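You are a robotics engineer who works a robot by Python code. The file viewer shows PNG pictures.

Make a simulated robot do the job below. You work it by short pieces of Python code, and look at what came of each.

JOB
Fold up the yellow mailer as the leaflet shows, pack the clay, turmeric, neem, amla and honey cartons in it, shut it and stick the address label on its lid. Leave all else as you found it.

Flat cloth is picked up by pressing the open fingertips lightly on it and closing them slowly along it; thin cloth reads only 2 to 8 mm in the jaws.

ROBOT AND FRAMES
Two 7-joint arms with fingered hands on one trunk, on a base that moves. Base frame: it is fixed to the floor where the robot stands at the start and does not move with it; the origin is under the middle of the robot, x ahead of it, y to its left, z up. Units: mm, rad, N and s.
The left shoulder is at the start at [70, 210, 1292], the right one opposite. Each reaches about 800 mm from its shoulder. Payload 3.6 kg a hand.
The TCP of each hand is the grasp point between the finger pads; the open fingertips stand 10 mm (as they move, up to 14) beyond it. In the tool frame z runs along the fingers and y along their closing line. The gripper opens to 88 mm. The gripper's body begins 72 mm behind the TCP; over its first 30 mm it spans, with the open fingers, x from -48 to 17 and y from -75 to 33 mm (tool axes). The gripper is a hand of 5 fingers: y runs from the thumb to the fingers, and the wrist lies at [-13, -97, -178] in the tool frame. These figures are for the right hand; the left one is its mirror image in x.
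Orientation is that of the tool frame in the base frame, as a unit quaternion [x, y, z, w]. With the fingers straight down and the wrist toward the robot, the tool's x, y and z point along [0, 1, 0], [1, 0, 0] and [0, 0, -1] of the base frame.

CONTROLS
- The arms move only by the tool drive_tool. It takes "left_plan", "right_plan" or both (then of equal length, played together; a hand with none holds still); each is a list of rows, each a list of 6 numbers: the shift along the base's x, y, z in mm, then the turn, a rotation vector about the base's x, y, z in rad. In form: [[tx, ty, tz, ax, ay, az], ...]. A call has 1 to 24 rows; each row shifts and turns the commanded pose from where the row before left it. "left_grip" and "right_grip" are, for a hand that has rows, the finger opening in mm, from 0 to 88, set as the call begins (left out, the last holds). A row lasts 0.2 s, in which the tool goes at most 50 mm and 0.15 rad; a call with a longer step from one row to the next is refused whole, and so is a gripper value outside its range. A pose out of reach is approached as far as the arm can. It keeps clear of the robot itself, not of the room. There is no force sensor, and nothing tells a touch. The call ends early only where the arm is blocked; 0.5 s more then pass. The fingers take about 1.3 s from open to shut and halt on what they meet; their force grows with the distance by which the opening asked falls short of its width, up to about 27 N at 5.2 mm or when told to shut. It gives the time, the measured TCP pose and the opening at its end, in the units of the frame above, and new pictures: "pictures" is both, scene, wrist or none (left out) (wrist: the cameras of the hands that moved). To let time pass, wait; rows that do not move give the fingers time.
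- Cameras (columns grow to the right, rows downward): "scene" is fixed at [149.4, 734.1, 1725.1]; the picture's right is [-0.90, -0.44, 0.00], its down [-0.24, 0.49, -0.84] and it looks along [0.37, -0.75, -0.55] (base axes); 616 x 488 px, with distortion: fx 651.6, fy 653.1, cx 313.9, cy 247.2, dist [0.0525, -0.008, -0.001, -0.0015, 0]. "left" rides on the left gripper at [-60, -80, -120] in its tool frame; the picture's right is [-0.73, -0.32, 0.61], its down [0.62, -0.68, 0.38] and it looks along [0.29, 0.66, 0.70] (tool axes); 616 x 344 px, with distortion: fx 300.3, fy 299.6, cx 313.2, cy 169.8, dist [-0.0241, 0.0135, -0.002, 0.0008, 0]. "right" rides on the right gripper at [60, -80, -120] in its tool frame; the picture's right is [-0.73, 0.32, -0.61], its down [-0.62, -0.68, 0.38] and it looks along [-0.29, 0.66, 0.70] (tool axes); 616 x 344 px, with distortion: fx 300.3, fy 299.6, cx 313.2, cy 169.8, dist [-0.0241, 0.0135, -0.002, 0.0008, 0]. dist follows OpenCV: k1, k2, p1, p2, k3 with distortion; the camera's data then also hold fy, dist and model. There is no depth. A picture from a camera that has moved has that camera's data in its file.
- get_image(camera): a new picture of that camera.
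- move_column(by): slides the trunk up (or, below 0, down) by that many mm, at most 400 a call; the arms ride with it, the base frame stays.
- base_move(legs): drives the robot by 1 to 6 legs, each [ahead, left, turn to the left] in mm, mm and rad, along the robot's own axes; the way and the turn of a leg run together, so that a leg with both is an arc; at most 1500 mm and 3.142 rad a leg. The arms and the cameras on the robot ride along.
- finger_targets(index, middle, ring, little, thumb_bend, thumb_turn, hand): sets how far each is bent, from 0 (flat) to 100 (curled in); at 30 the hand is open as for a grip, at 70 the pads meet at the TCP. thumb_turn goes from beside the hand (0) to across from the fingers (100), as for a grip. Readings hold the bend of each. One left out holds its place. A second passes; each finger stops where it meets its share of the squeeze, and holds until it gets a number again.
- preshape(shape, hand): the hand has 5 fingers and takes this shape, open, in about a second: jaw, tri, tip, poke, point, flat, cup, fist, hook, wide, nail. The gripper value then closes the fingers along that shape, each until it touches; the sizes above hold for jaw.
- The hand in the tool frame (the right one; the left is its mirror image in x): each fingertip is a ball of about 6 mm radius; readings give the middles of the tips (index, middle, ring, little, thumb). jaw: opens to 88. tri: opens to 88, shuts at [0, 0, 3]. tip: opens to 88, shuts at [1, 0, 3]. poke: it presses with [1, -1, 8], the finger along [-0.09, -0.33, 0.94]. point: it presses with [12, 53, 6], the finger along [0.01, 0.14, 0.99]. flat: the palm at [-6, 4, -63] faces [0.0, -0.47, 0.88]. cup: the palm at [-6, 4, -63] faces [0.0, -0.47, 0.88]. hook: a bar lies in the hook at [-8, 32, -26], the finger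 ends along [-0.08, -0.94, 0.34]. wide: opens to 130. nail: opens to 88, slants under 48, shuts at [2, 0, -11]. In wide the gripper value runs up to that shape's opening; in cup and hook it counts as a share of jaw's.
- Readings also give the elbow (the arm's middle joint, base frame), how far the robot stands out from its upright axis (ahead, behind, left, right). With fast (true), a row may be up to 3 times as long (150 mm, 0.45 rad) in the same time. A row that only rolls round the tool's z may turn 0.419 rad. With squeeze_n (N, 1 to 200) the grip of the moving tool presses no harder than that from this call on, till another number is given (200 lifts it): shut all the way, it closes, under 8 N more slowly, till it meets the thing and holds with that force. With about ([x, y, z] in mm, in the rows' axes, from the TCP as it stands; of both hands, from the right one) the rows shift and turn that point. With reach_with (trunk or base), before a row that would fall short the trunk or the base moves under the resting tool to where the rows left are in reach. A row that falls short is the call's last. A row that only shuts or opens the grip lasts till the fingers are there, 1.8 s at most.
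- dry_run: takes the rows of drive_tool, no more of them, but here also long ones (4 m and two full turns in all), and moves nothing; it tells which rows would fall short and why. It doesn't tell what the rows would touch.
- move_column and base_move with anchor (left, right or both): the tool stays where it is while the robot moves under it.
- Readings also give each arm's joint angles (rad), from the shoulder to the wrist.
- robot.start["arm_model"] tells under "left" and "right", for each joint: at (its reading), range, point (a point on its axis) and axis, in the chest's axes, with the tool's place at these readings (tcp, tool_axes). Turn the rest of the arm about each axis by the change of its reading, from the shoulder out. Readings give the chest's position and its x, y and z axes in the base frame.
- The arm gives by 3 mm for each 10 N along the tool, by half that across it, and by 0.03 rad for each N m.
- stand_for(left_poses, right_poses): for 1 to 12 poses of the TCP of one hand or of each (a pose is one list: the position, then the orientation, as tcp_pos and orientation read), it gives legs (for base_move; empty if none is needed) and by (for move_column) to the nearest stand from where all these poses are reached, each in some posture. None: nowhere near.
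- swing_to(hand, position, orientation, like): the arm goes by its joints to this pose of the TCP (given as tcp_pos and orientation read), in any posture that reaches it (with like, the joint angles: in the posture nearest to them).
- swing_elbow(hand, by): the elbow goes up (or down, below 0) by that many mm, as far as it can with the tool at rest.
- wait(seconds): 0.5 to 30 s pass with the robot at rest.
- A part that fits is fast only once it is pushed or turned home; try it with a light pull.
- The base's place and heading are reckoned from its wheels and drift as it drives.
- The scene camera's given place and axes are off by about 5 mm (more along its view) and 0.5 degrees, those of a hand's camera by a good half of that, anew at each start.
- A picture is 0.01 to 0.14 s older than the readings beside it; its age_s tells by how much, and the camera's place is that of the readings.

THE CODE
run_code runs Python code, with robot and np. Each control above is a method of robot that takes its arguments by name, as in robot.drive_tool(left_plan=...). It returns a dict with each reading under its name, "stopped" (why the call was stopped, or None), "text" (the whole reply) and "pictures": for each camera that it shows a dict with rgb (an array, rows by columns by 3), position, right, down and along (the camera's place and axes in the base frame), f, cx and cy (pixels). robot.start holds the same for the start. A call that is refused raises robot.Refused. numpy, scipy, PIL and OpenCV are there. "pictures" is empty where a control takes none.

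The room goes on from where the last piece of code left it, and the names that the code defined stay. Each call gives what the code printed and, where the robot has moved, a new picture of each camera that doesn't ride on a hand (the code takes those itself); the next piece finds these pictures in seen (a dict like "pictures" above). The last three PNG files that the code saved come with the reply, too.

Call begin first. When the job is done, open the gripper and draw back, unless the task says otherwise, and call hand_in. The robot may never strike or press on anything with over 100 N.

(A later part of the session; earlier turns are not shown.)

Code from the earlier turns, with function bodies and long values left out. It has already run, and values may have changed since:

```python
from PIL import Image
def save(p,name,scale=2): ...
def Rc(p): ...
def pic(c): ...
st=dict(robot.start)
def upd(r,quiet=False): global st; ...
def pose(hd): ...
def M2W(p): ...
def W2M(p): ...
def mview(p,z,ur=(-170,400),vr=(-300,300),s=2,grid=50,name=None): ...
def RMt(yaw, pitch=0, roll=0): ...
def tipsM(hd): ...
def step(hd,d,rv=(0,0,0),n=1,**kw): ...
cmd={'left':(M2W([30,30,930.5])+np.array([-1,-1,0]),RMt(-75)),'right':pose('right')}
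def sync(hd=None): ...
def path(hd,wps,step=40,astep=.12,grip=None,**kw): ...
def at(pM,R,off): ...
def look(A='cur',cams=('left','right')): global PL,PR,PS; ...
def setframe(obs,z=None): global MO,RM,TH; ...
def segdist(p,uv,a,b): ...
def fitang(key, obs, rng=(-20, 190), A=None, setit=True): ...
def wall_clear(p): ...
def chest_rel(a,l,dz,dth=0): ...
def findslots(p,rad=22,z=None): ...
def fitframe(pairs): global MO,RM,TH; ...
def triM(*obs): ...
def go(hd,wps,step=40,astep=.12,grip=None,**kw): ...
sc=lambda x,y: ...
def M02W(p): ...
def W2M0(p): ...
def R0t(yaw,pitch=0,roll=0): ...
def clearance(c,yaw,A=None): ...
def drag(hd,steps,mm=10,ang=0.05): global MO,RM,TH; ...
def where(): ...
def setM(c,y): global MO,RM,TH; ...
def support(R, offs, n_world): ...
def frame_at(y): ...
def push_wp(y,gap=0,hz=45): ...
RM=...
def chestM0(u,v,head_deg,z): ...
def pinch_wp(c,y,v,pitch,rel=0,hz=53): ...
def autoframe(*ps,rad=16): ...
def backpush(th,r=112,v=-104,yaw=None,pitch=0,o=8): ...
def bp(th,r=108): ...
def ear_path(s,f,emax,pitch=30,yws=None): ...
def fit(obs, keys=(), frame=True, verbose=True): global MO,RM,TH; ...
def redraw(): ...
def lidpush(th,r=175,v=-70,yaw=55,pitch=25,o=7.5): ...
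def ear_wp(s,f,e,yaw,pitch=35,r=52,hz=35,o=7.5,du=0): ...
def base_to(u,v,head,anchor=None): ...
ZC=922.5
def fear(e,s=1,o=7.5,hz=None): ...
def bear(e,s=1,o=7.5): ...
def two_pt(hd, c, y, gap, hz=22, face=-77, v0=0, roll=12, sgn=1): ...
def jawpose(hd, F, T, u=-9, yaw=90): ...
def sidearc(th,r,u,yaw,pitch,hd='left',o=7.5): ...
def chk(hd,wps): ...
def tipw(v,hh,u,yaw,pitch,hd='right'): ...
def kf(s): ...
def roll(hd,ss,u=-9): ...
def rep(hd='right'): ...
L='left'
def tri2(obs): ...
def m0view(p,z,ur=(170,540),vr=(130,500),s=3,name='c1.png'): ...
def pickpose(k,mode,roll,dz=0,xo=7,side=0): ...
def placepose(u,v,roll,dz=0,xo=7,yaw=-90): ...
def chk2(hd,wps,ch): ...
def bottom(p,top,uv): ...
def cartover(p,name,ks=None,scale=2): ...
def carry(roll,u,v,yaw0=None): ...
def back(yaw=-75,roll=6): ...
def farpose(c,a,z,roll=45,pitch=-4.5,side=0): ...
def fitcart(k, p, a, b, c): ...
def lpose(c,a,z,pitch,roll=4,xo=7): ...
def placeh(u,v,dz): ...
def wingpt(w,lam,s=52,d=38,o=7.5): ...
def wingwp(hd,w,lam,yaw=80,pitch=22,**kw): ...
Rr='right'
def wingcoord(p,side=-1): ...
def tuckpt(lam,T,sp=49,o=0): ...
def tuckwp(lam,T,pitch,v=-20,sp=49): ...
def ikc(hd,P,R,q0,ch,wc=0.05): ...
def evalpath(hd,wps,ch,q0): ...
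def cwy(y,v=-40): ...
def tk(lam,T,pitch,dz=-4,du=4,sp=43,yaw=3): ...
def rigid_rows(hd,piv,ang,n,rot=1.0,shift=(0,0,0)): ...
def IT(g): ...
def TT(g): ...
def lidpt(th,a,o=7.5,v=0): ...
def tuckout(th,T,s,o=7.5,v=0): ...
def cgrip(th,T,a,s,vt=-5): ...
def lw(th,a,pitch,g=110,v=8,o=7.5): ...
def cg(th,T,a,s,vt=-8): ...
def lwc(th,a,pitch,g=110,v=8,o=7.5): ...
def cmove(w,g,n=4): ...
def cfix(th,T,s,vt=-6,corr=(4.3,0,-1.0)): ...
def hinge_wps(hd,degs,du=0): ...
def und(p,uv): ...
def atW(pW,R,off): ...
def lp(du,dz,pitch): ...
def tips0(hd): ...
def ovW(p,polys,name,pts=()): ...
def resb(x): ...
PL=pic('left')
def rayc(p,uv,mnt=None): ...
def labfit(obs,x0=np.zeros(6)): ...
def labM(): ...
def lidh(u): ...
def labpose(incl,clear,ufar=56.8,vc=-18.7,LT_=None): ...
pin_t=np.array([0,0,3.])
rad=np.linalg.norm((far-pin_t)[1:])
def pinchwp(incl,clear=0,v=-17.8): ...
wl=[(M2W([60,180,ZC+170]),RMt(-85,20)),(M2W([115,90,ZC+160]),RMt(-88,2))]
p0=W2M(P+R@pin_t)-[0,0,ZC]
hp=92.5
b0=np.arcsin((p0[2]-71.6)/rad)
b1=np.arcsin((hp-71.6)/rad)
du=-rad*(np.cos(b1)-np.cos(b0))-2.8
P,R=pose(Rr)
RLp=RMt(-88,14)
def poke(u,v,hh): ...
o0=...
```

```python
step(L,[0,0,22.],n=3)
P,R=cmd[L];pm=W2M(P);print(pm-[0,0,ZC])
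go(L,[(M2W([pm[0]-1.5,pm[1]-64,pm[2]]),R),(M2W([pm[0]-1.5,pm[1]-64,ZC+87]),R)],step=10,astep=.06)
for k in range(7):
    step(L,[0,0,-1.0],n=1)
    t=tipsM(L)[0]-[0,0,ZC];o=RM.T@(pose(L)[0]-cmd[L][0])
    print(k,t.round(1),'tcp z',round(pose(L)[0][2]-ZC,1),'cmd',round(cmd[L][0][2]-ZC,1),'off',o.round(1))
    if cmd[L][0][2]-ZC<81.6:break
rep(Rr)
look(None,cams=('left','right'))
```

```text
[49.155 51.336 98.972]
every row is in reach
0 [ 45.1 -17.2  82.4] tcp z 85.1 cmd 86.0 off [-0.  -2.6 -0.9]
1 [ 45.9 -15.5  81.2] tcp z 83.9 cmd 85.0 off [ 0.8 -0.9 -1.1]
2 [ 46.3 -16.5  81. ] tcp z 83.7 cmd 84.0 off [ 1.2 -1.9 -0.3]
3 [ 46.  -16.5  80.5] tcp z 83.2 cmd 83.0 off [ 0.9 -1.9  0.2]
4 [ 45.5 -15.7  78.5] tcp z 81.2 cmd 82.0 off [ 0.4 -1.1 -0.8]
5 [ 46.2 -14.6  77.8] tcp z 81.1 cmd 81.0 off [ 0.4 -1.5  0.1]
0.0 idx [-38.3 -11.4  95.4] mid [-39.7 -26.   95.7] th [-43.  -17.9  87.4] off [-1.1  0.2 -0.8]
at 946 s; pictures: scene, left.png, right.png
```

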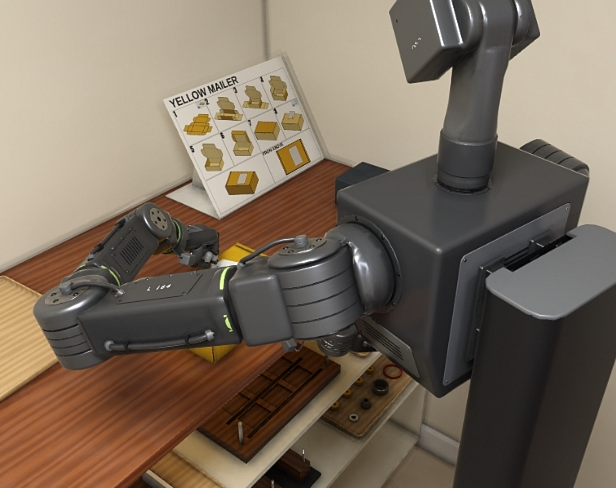

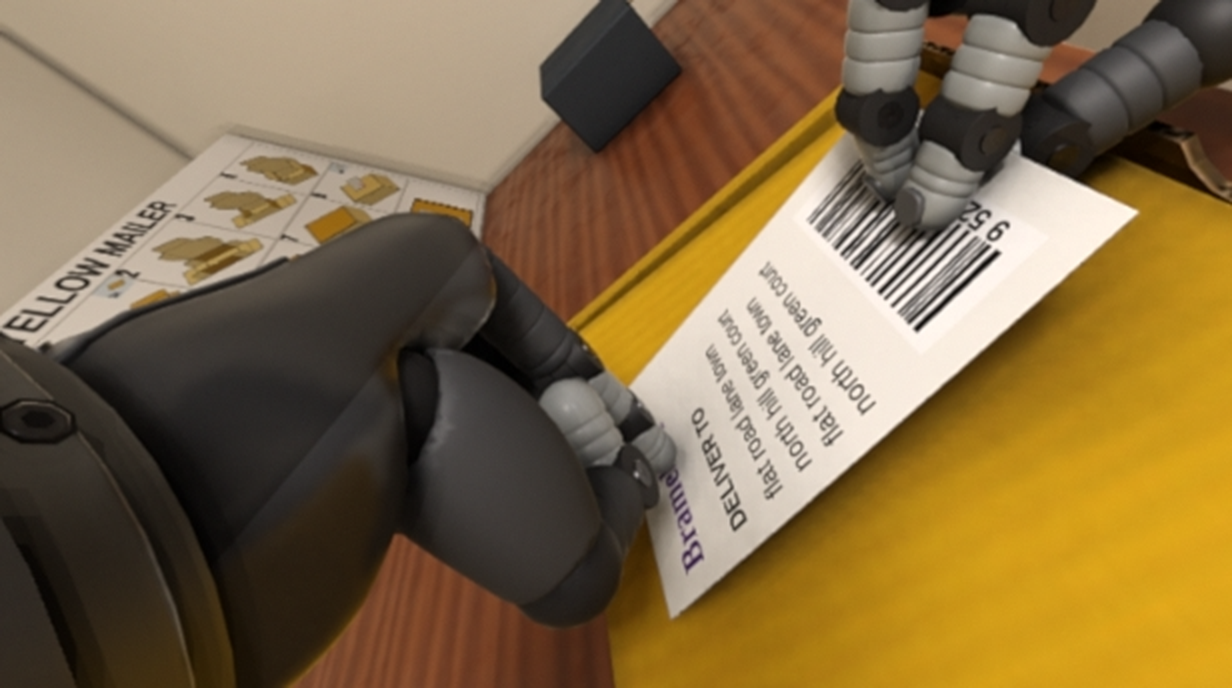

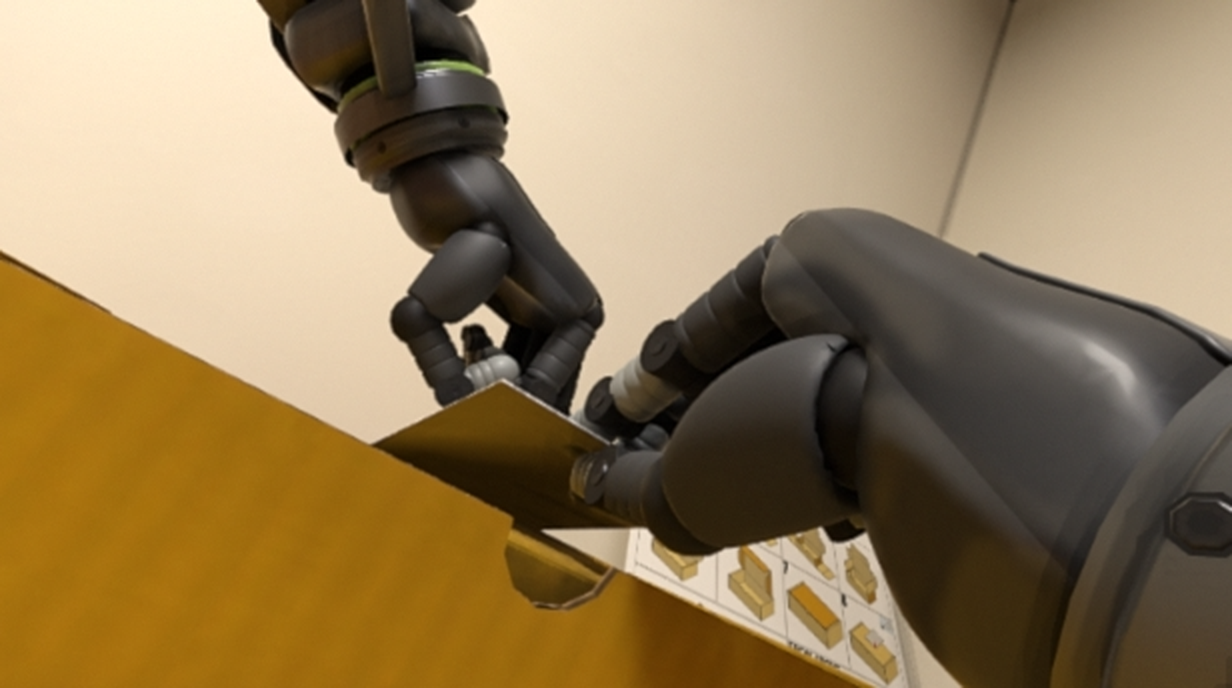

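```python
step(L,[0,0,-0.8],n=1)
step(Rr,RM@np.array([0.8,0,3.5]),n=2)
step(Rr,[0,0,0],n=2,grip=9)
upd(robot.wait(seconds=0.6))
rep(Rr);print(st['right_fingertips']);print(RM.T@(pose(L)[0]-cmd[L][0]),pose(L)[0][2]-ZC)
look(None,cams=('left','right'))
```

```text
10.6 idx [-36.6 -10.3 106.5] mid [-35.4 -26.  104.7] th [-45.  -15.7  84.4] off [-1.6  0.6 -2. ]
[[8.5, 10.9, 2.1], [-7.2, 11.7, 3.6], [-20.4, -5.9, -46.7], [-31.6, -7.6, -52.4], [0.1, -11.8, 1.7]]
[ 0.921 -0.106  1.9  ] 82.10000000000002
at 950 s; pictures: scene, left.png, right.png
```

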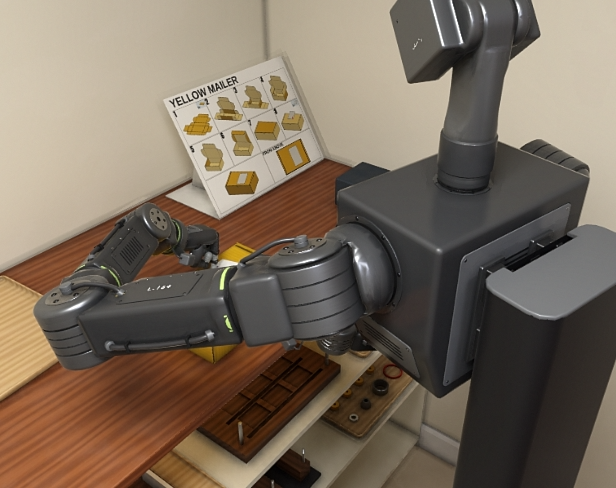

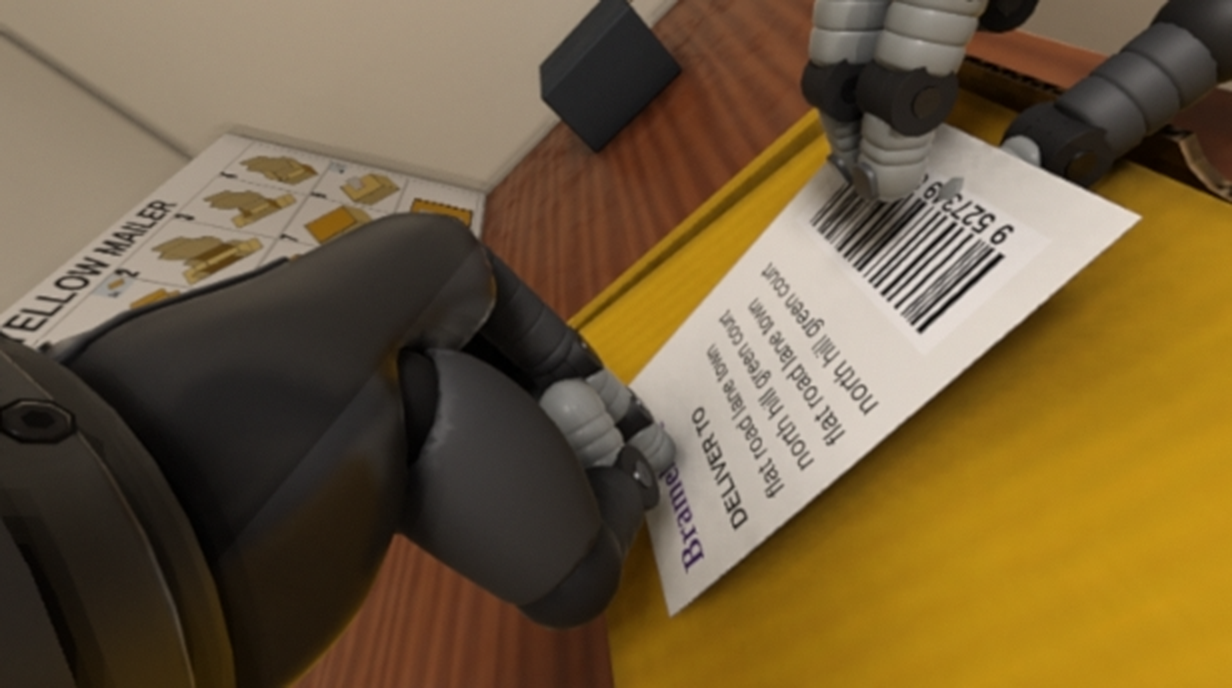

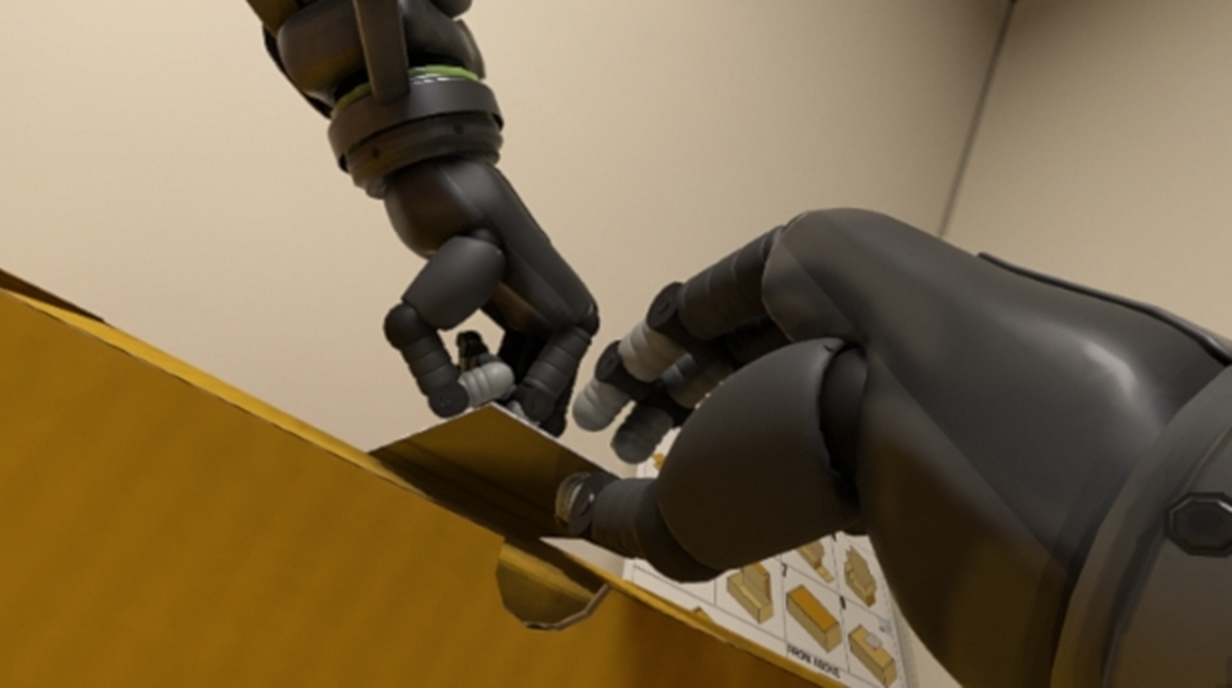

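```python
step(Rr,RM@np.array([-8,0,2.5]),n=4)
step(Rr,RM@np.array([-20,0,1.5]),n=10)
rep(Rr);print(RM.T@(pose(L)[0]-cmd[L][0]),pose(L)[0][2]-ZC)
look(None,cams=('left','right'))
mview(PL,ZC+70,(-110,110),(-140,140),4,name='c.png');
```

```text
11.1 idx [-64.6 -11.3 110.4] mid [-63.5 -27.  108.7] th [-73.  -16.7  88.3] off [-1.6 -0.4 -2.1]
[ 0.343 -2.869 -0.6  ] 79.60000000000002
at 954 s; pictures: scene, left.png, right.png, c.png
```

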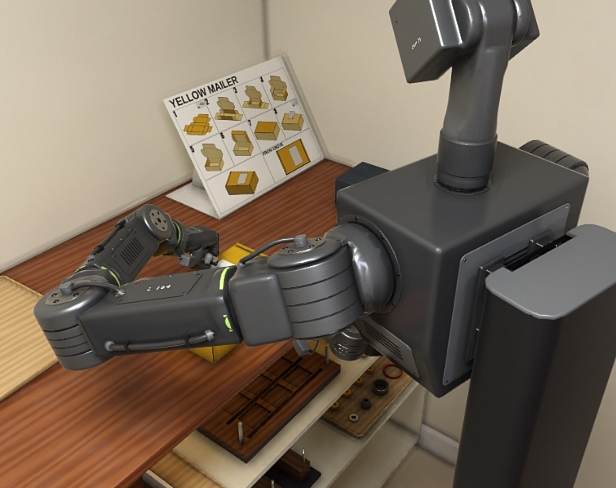

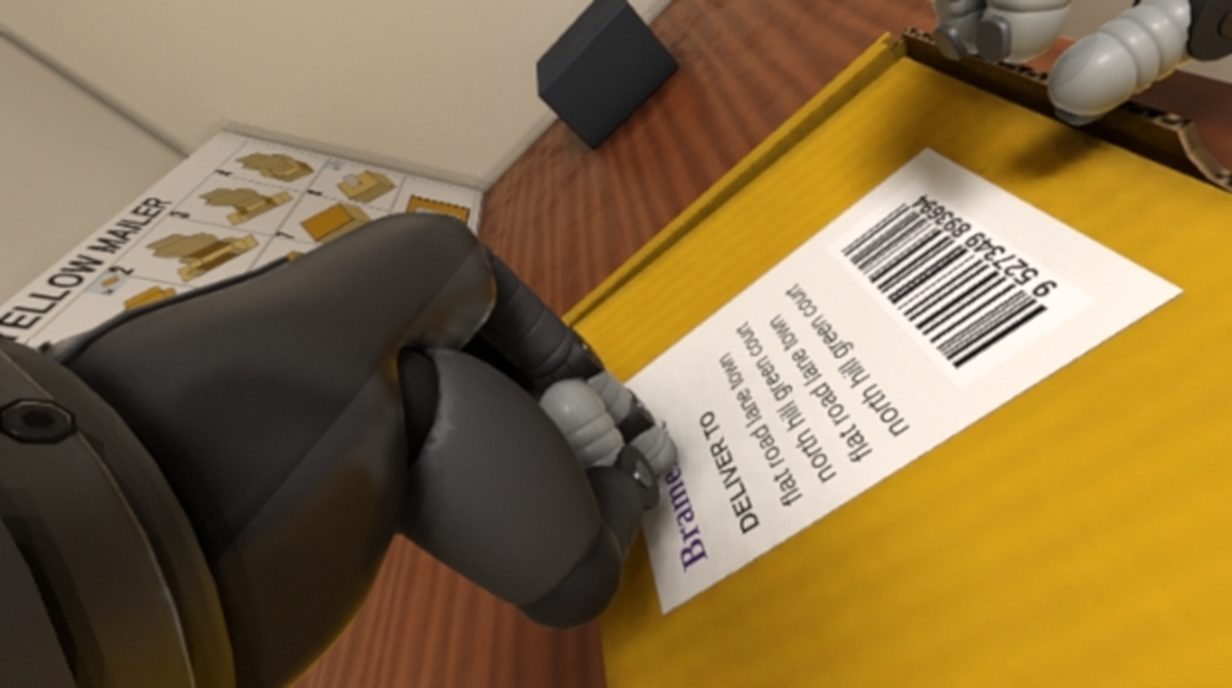

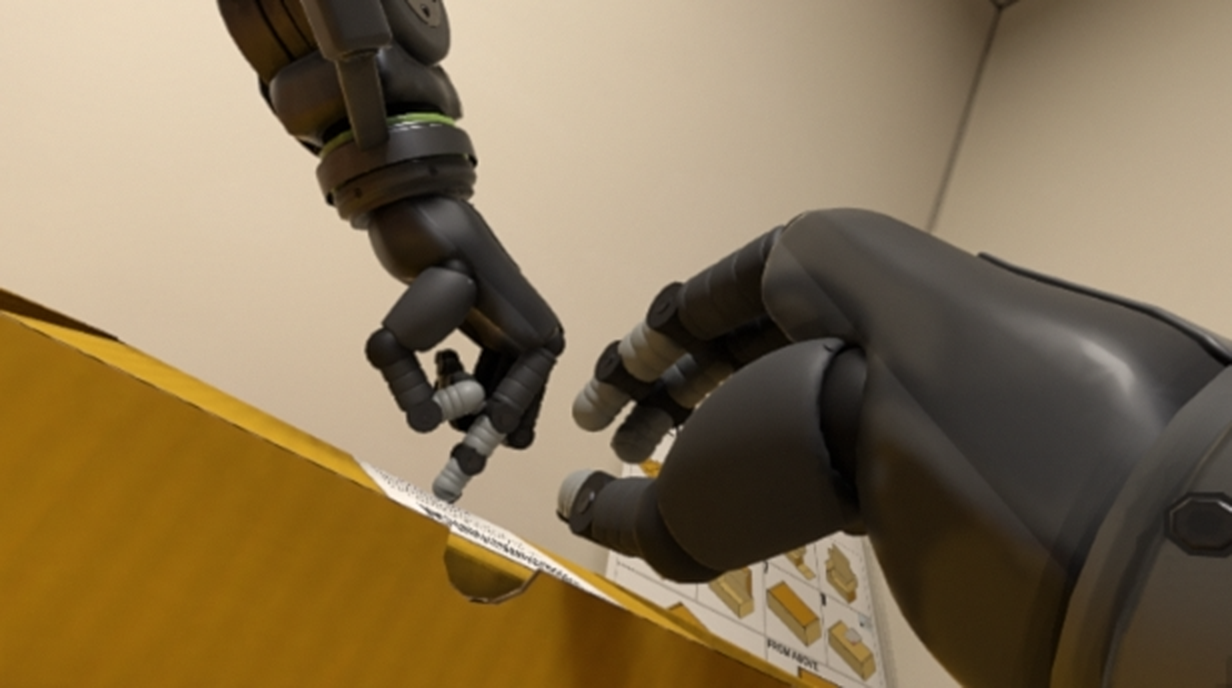

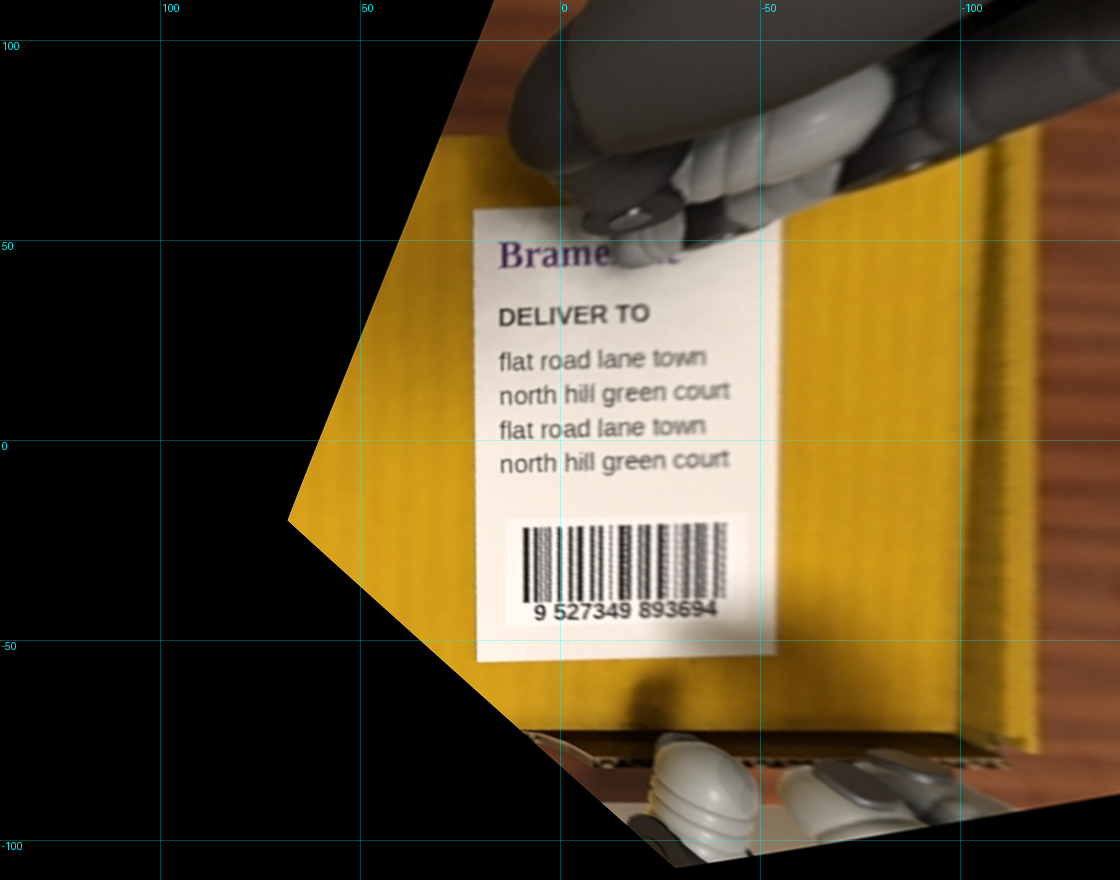

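```python
step(L,[0,0,-4.0],n=4);upd(robot.wait(seconds=0.8));print('first',RM.T@(pose(L)[0]-cmd[L][0]))
step(Rr,RM@np.array([-20,0,30.]),n=3)
go(Rr,[(cmd[Rr][0]+RM@np.array([-20,-130,40.]),RMt(0,62))],step=25,astep=.06,grip=40,squeeze_n=200)
step(L,[0,0,16.],n=3)
TIP=np.array(st['left_fingertips'])[0];print(TIP)
def press(u,v,depth=5.0,hold=0.7):
    zc=75.9-(47-u)*0.044
    go(L,[at([u-1,v+2,ZC+zc+11],RLp,TIP),at([u-1,v+2,ZC+zc+4],RLp,TIP)],step=18,astep=.06)
    path(L,[at([u-1,v+2,ZC+zc+1.5-depth],RLp,TIP)],step=2.0)
    upd(robot.wait(seconds=hold))
    print((u,v),'tip',(tipsM(L)[0]-[0,0,ZC]).round(1),'off',(RM.T@(pose(L)[0]-cmd[L][0])).round(1))
    path(L,[at([u-1,v+2,ZC+zc+11],RLp,TIP)],step=6)
press(0,-16,5.5,1.5)
look(None,cams=('left',))
```

```text
left off cmd by (M) [ 0.3 -3.2  3.1] 0.003
first [ 0.303 -3.183  2.9  ]
every row is in reach
[-2.5  0.8  3. ]
every row is in reach
left off cmd by (M) [ 1.2 -0.9  4.9] 0.006
(0, -16) tip [  0.2 -13.9  74.1] off [ 1.2 -1.   4.8]
at 966 s; pictures: scene, left.png
```

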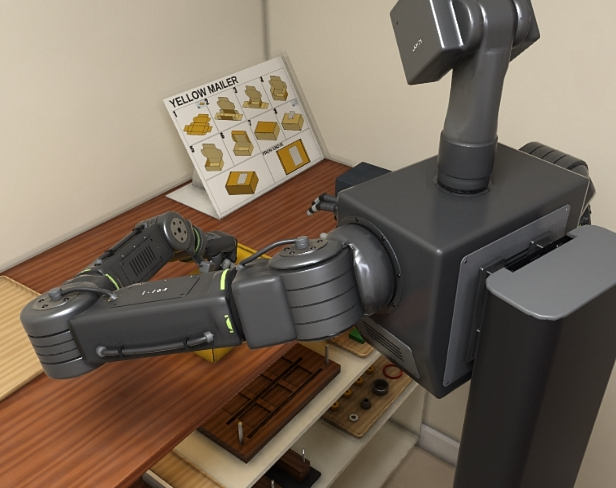

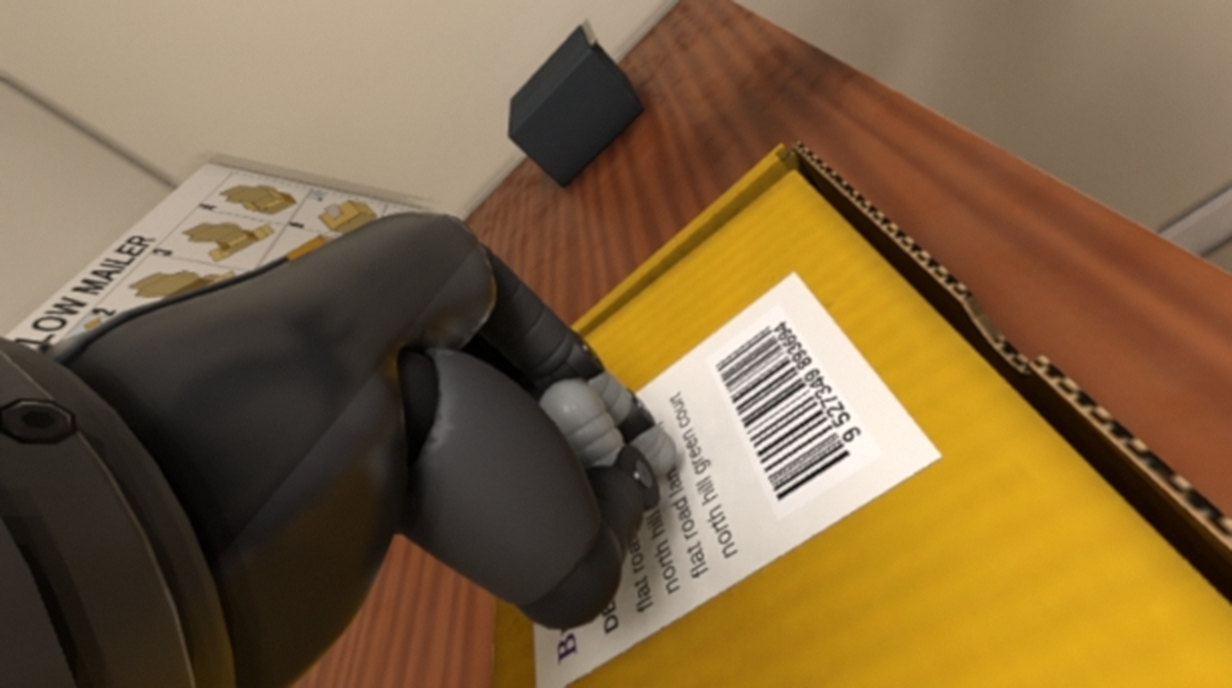

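```python
for u,v in [(-44,-16),(-44,11),(-22,-2),(0,11),(22,-2),(47,11),(47,-44),(22,-30),(0,-44),(-22,-30),(-44,-44)]:
    press(u,v,4.5,0.6)
look(None,cams=('left',))
```

```text
every row is in reach
left off cmd by (M) [ 0.4 -2.4  3.6] 0.006
(-44, -16) tip [-43.5 -13.2  73. ] off [ 1.5 -1.3  3.4]
every row is in reach
left off cmd by (M) [-0.  -1.8  3.8] 0.006
(-44, 11) tip [-44.7  13.2  73.3] off [ 0.1 -1.8  3.8]
every row is in reach
left off cmd by (M) [ 0.8 -0.9  4.8] 0.008
(-22, -2) tip [-21.9   1.5  74.3] off [ 0.7 -0.8  4.8]
every row is in reach
(0, 11) tip [-0.4 11.2 74.9] off [ 0.1 -1.7  3.5]
every row is in reach
(22, -2) tip [21.9 -0.3 74.9] off [ 0.6 -1.9  2.7]
every row is in reach
(47, 11) tip [46.5 13.3 75.2] off [ 0.3 -1.3  1.8]
every row is in reach
left off cmd by (M) [ 0.  -1.4  4.1] 0.004
(47, -44) tip [ 46.  -42.   78.1] off [ 0.2 -1.5  4.1]
every row is in reach
(22, -30) tip [ 22.2 -27.7  75.4] off [ 0.3 -1.9  2.4]
every row is in reach
(0, -44) tip [ -0.8 -43.4  75. ] off [-0.1 -1.4  3.6]
every row is in reach
(-22, -30) tip [-22.6 -28.7  73.9] off [-0.4 -1.3  3.6]
every row is in reach
(-44, -44) tip [-44.6 -40.7  72.2] off [-0.5 -1.1  2.9]
at 1011 s; pictures: scene, left.png
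```

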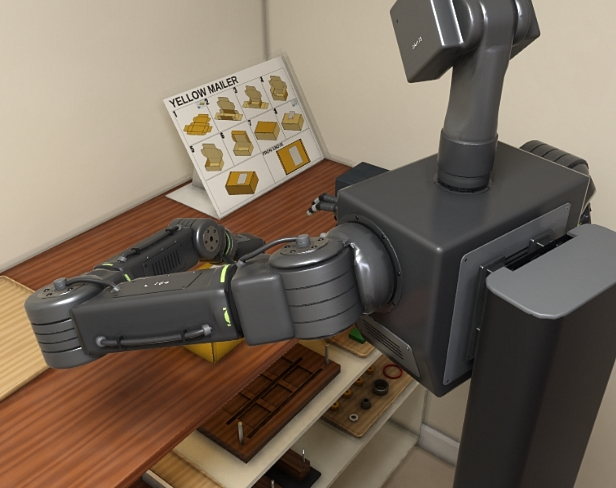

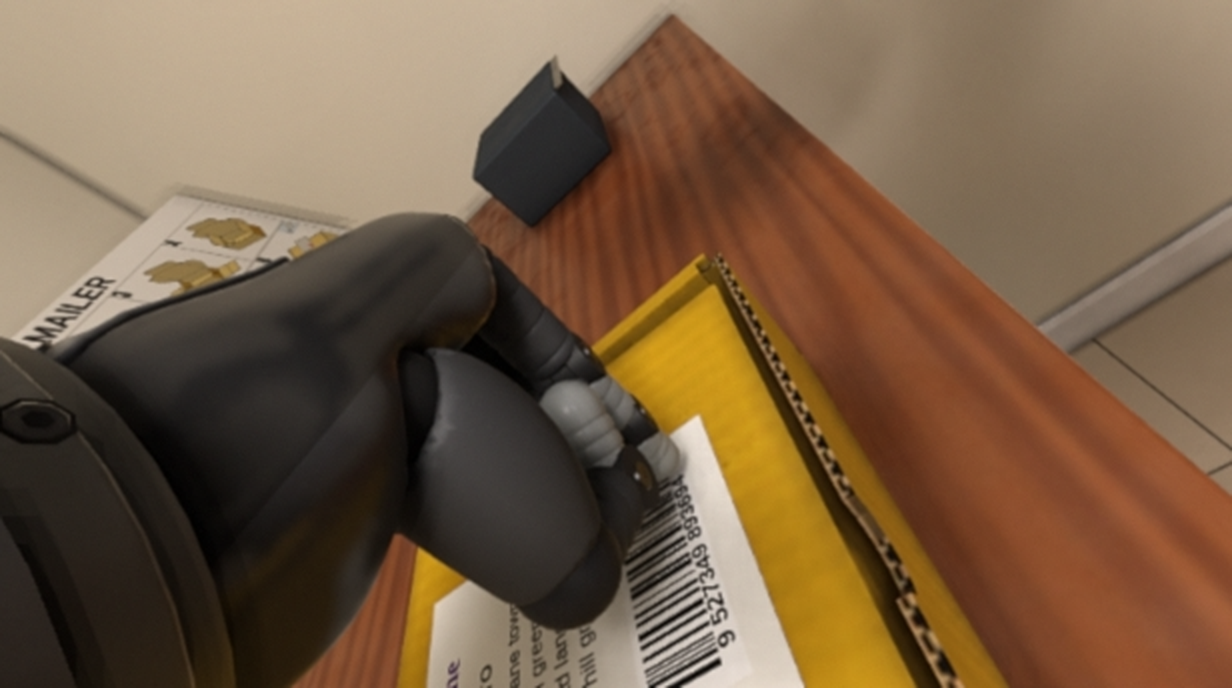

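```python
VW=(M2W([95,70,ZC+170]),RMt(-88,6))
step(L,[0,0,40.],n=2);go(L,[VW],step=30,astep=.06)
PA=pic('left');ia=mview(PA,ZC+70,(-100,100),(-135,135),4,name='a.png')
zc=75.9-(47+35)*0.044
go(L,[at([-36,-22,ZC+zc+12],RLp,TIP)],step=30,astep=.06)
path(L,[at([-36,-22,ZC+zc+4],RLp,TIP),at([-36,-22,ZC+zc-0.8],RLp,TIP)],step=2.5)
print((tipsM(L)[0]-[0,0,ZC]).round(1),(RM.T@(pose(L)[0]-cmd[L][0])).round(1))
step(L,RM@np.array([0,12.,0]),n=6)
print((tipsM(L)[0]-[0,0,ZC]).round(1),(RM.T@(pose(L)[0]-cmd[L][0])).round(1))
step(L,[0,0,12.],n=3);step(L,[0,0,30.],n=2);go(L,[VW],step=30,astep=.06)
PB=pic('left');ib=mview(PB,ZC+70,(-100,100),(-135,135),4,name='b.png')
```

```text
every row is in reach
every row is in reach
[-37.  -23.8  72.9] [-1.  -2.6  1.6]
left off cmd by (M) [-1.8 -3.5  1.5] 0.008
[-36.2 -18.4  73.5] [-1.8 -3.5  1.5]
every row is in reach
at 1023 s; pictures: scene, a.png, b.png
```

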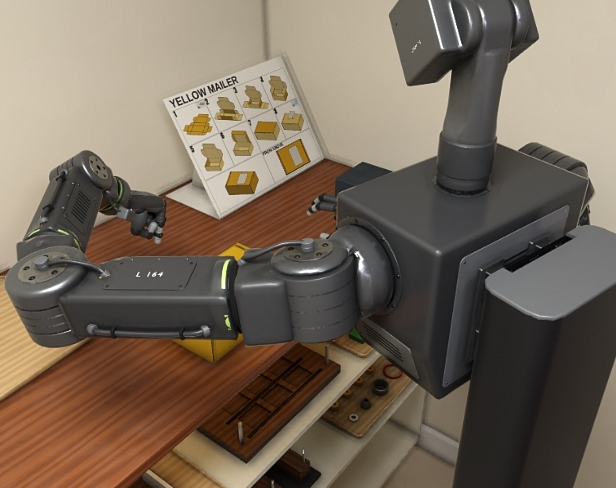

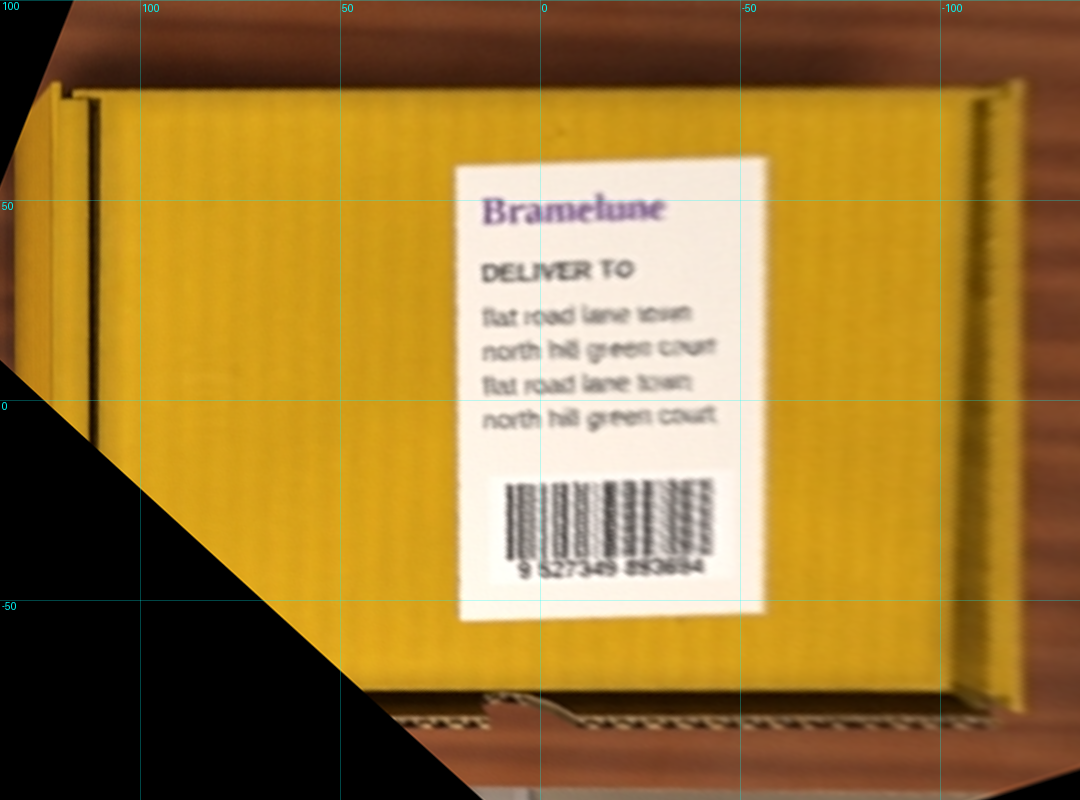

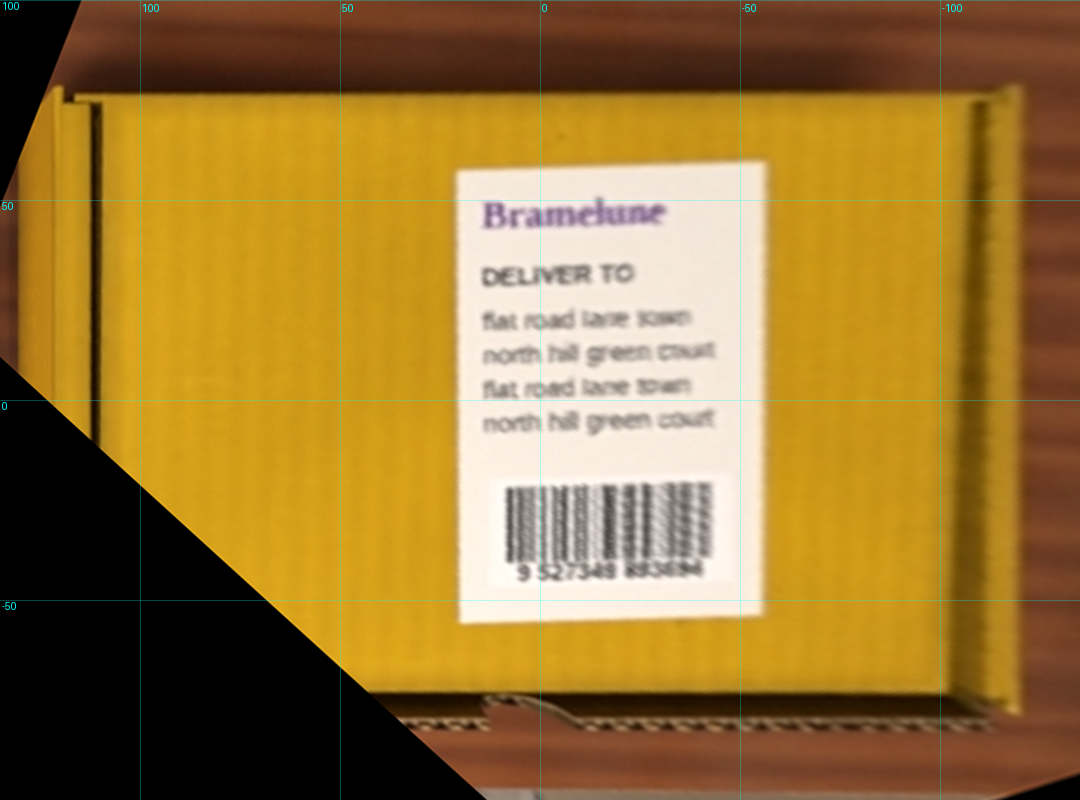

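```python
go(L,[(M2W([40,250,ZC+210]),RMt(-80,12))],step=30,astep=.08)
upd(robot.preshape(shape='jaw',hand=L));upd(robot.preshape(shape='jaw',hand=Rr))
wr=[(M2W([-110,-230,ZC+200]),RMt(25,45)),(M2W([-100,-250,ZC+200]),RMt(45,18))]
chk(Rr,wr)
go(Rr,wr,step=30,astep=.08,grip=88)
upd(robot.wait(seconds=15))
print(st['left_grip_width'],st['right_grip_width'],wall_clear(st['right_elbow']))
look(None,cams=('left','right'))
```

```text
every row is in reach
[ 0.42  1.41 -0.78  2.37 -0.38 -0.21  1.62] 0.0 0.0 elb [-526. -474. 1232.] wr [-281. -324. 1180.] wall 206 358
[ 0.99  1.26 -0.99  2.08 -1.36  0.76  2.72] 0.0 0.0 elb [-464. -475. 1236.] wr [-195. -363. 1262.] wall 205 319
every row is in reach
79.5 82.8 197.24200000000002
at 1047 s; pictures: scene, left.png, right.png
```

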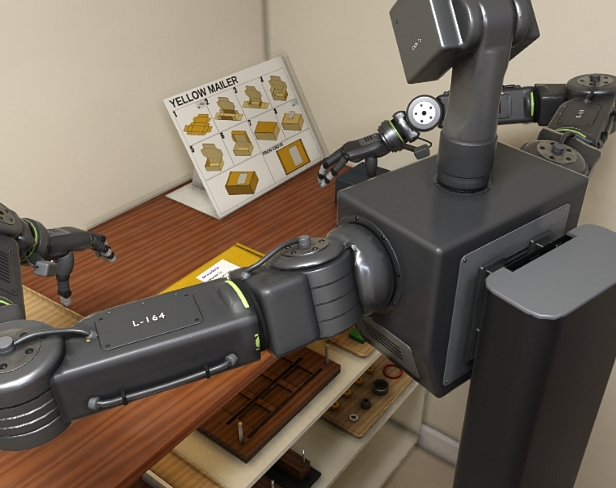

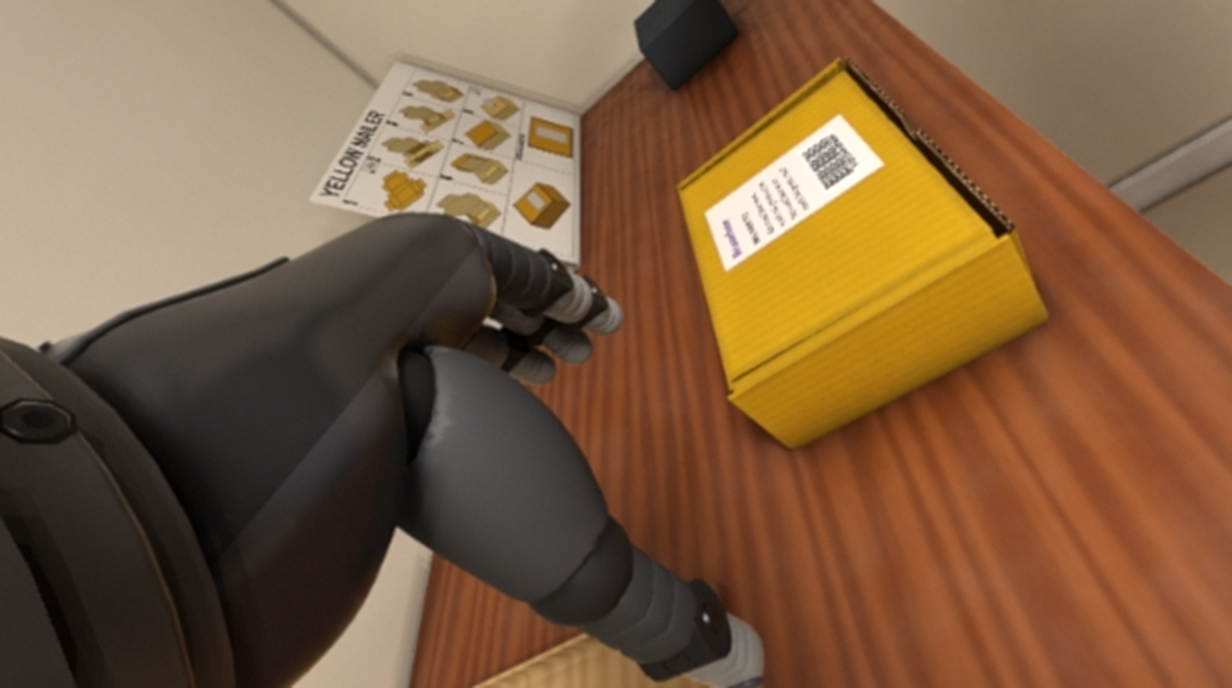

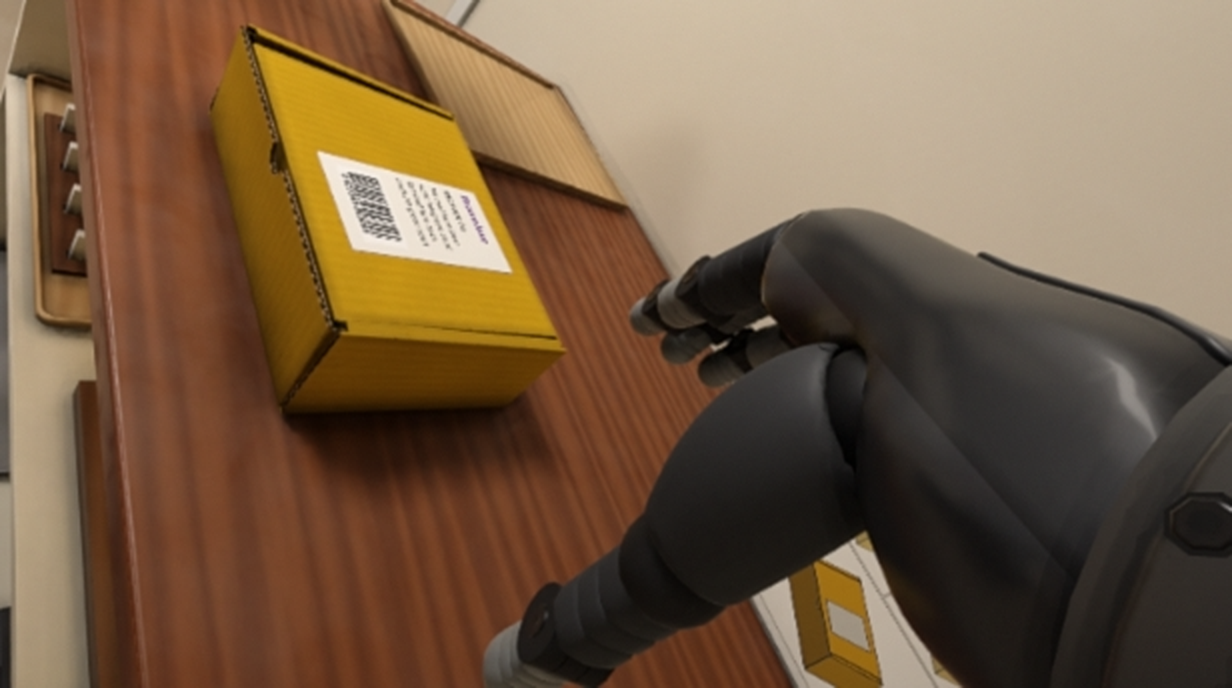

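```python
r=upd(robot.base_move(legs=[[-260,0,0]]));sync();print(r['stopped'],wall_clear(st['right_elbow']),W2M(pose(L)[0]).round(),W2M(pose(Rr)[0]).round())
PS=pic('scene');save(PS,'scene2.png')
Image.fromarray(robot.start['pictures']['scene']['rgb']).resize((1232,976),Image.LANCZOS).save('start.png')
```

```text
None 263.878 [-210.  317. 1130.] [-350. -181. 1119.]
at 1051 s; pictures: scene, scene2.png, start.png
```

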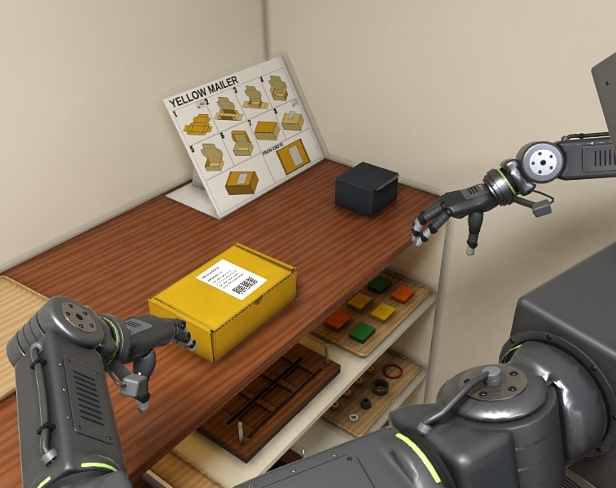

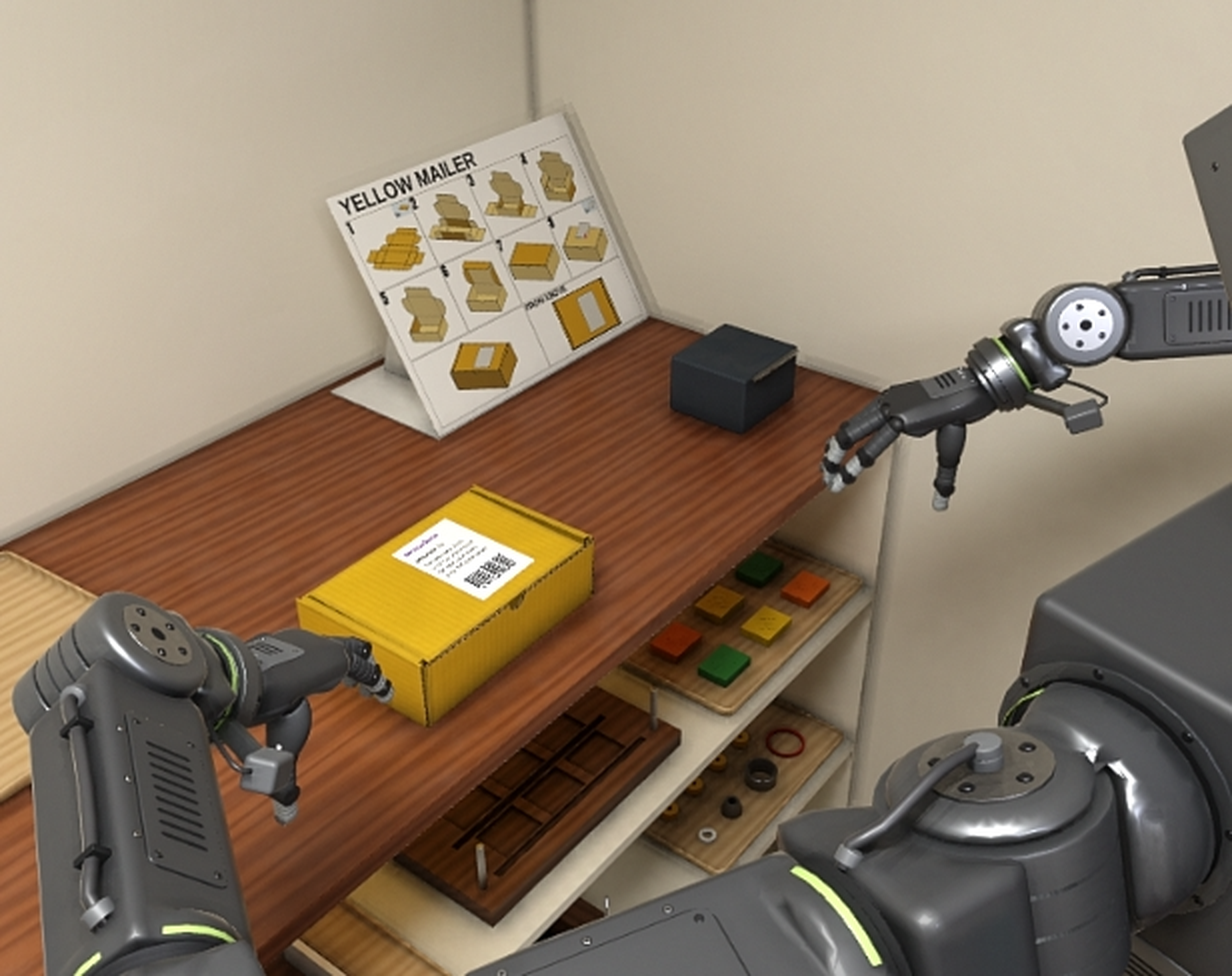

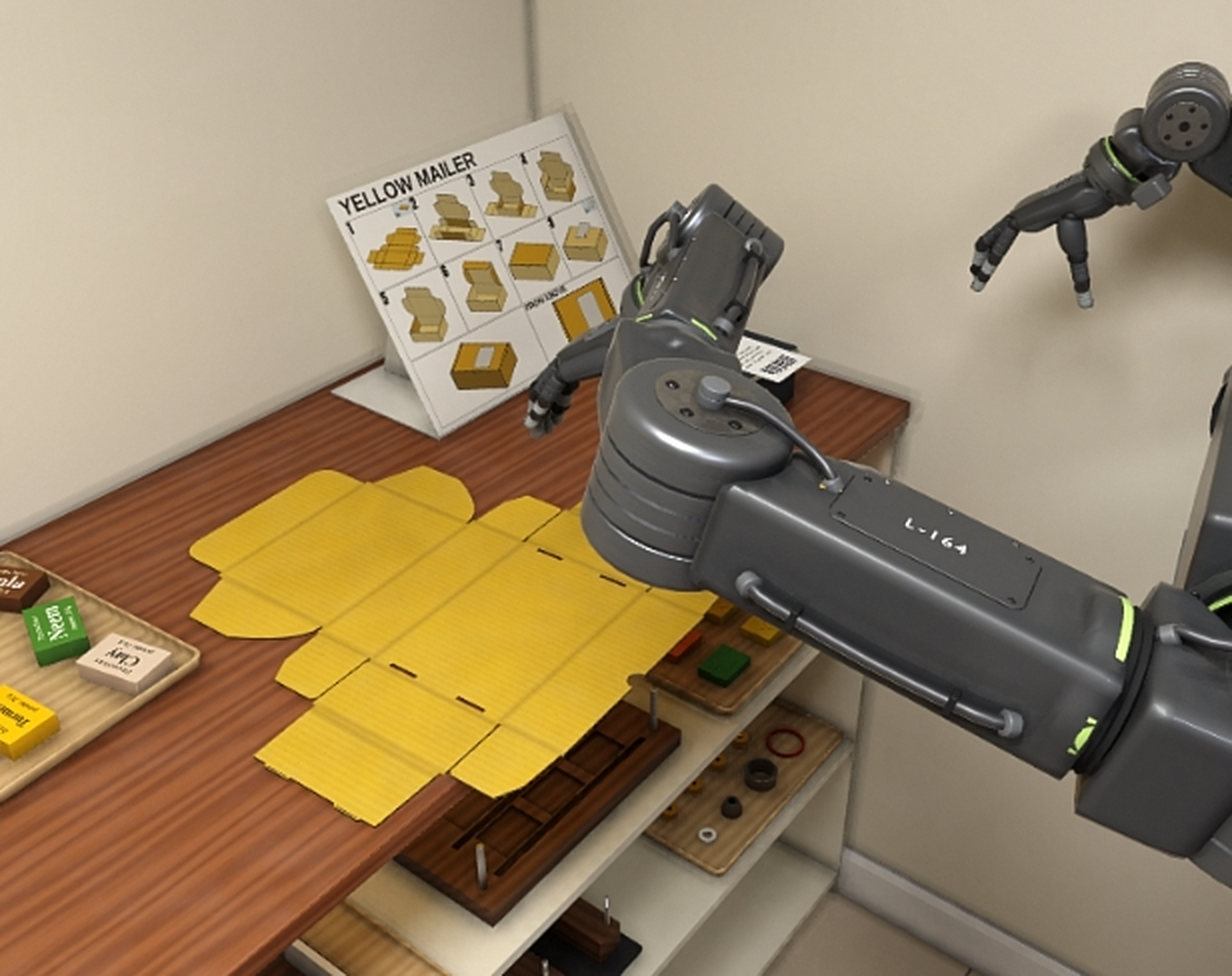

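Request:
hand_in()

```text
Handed in.
```

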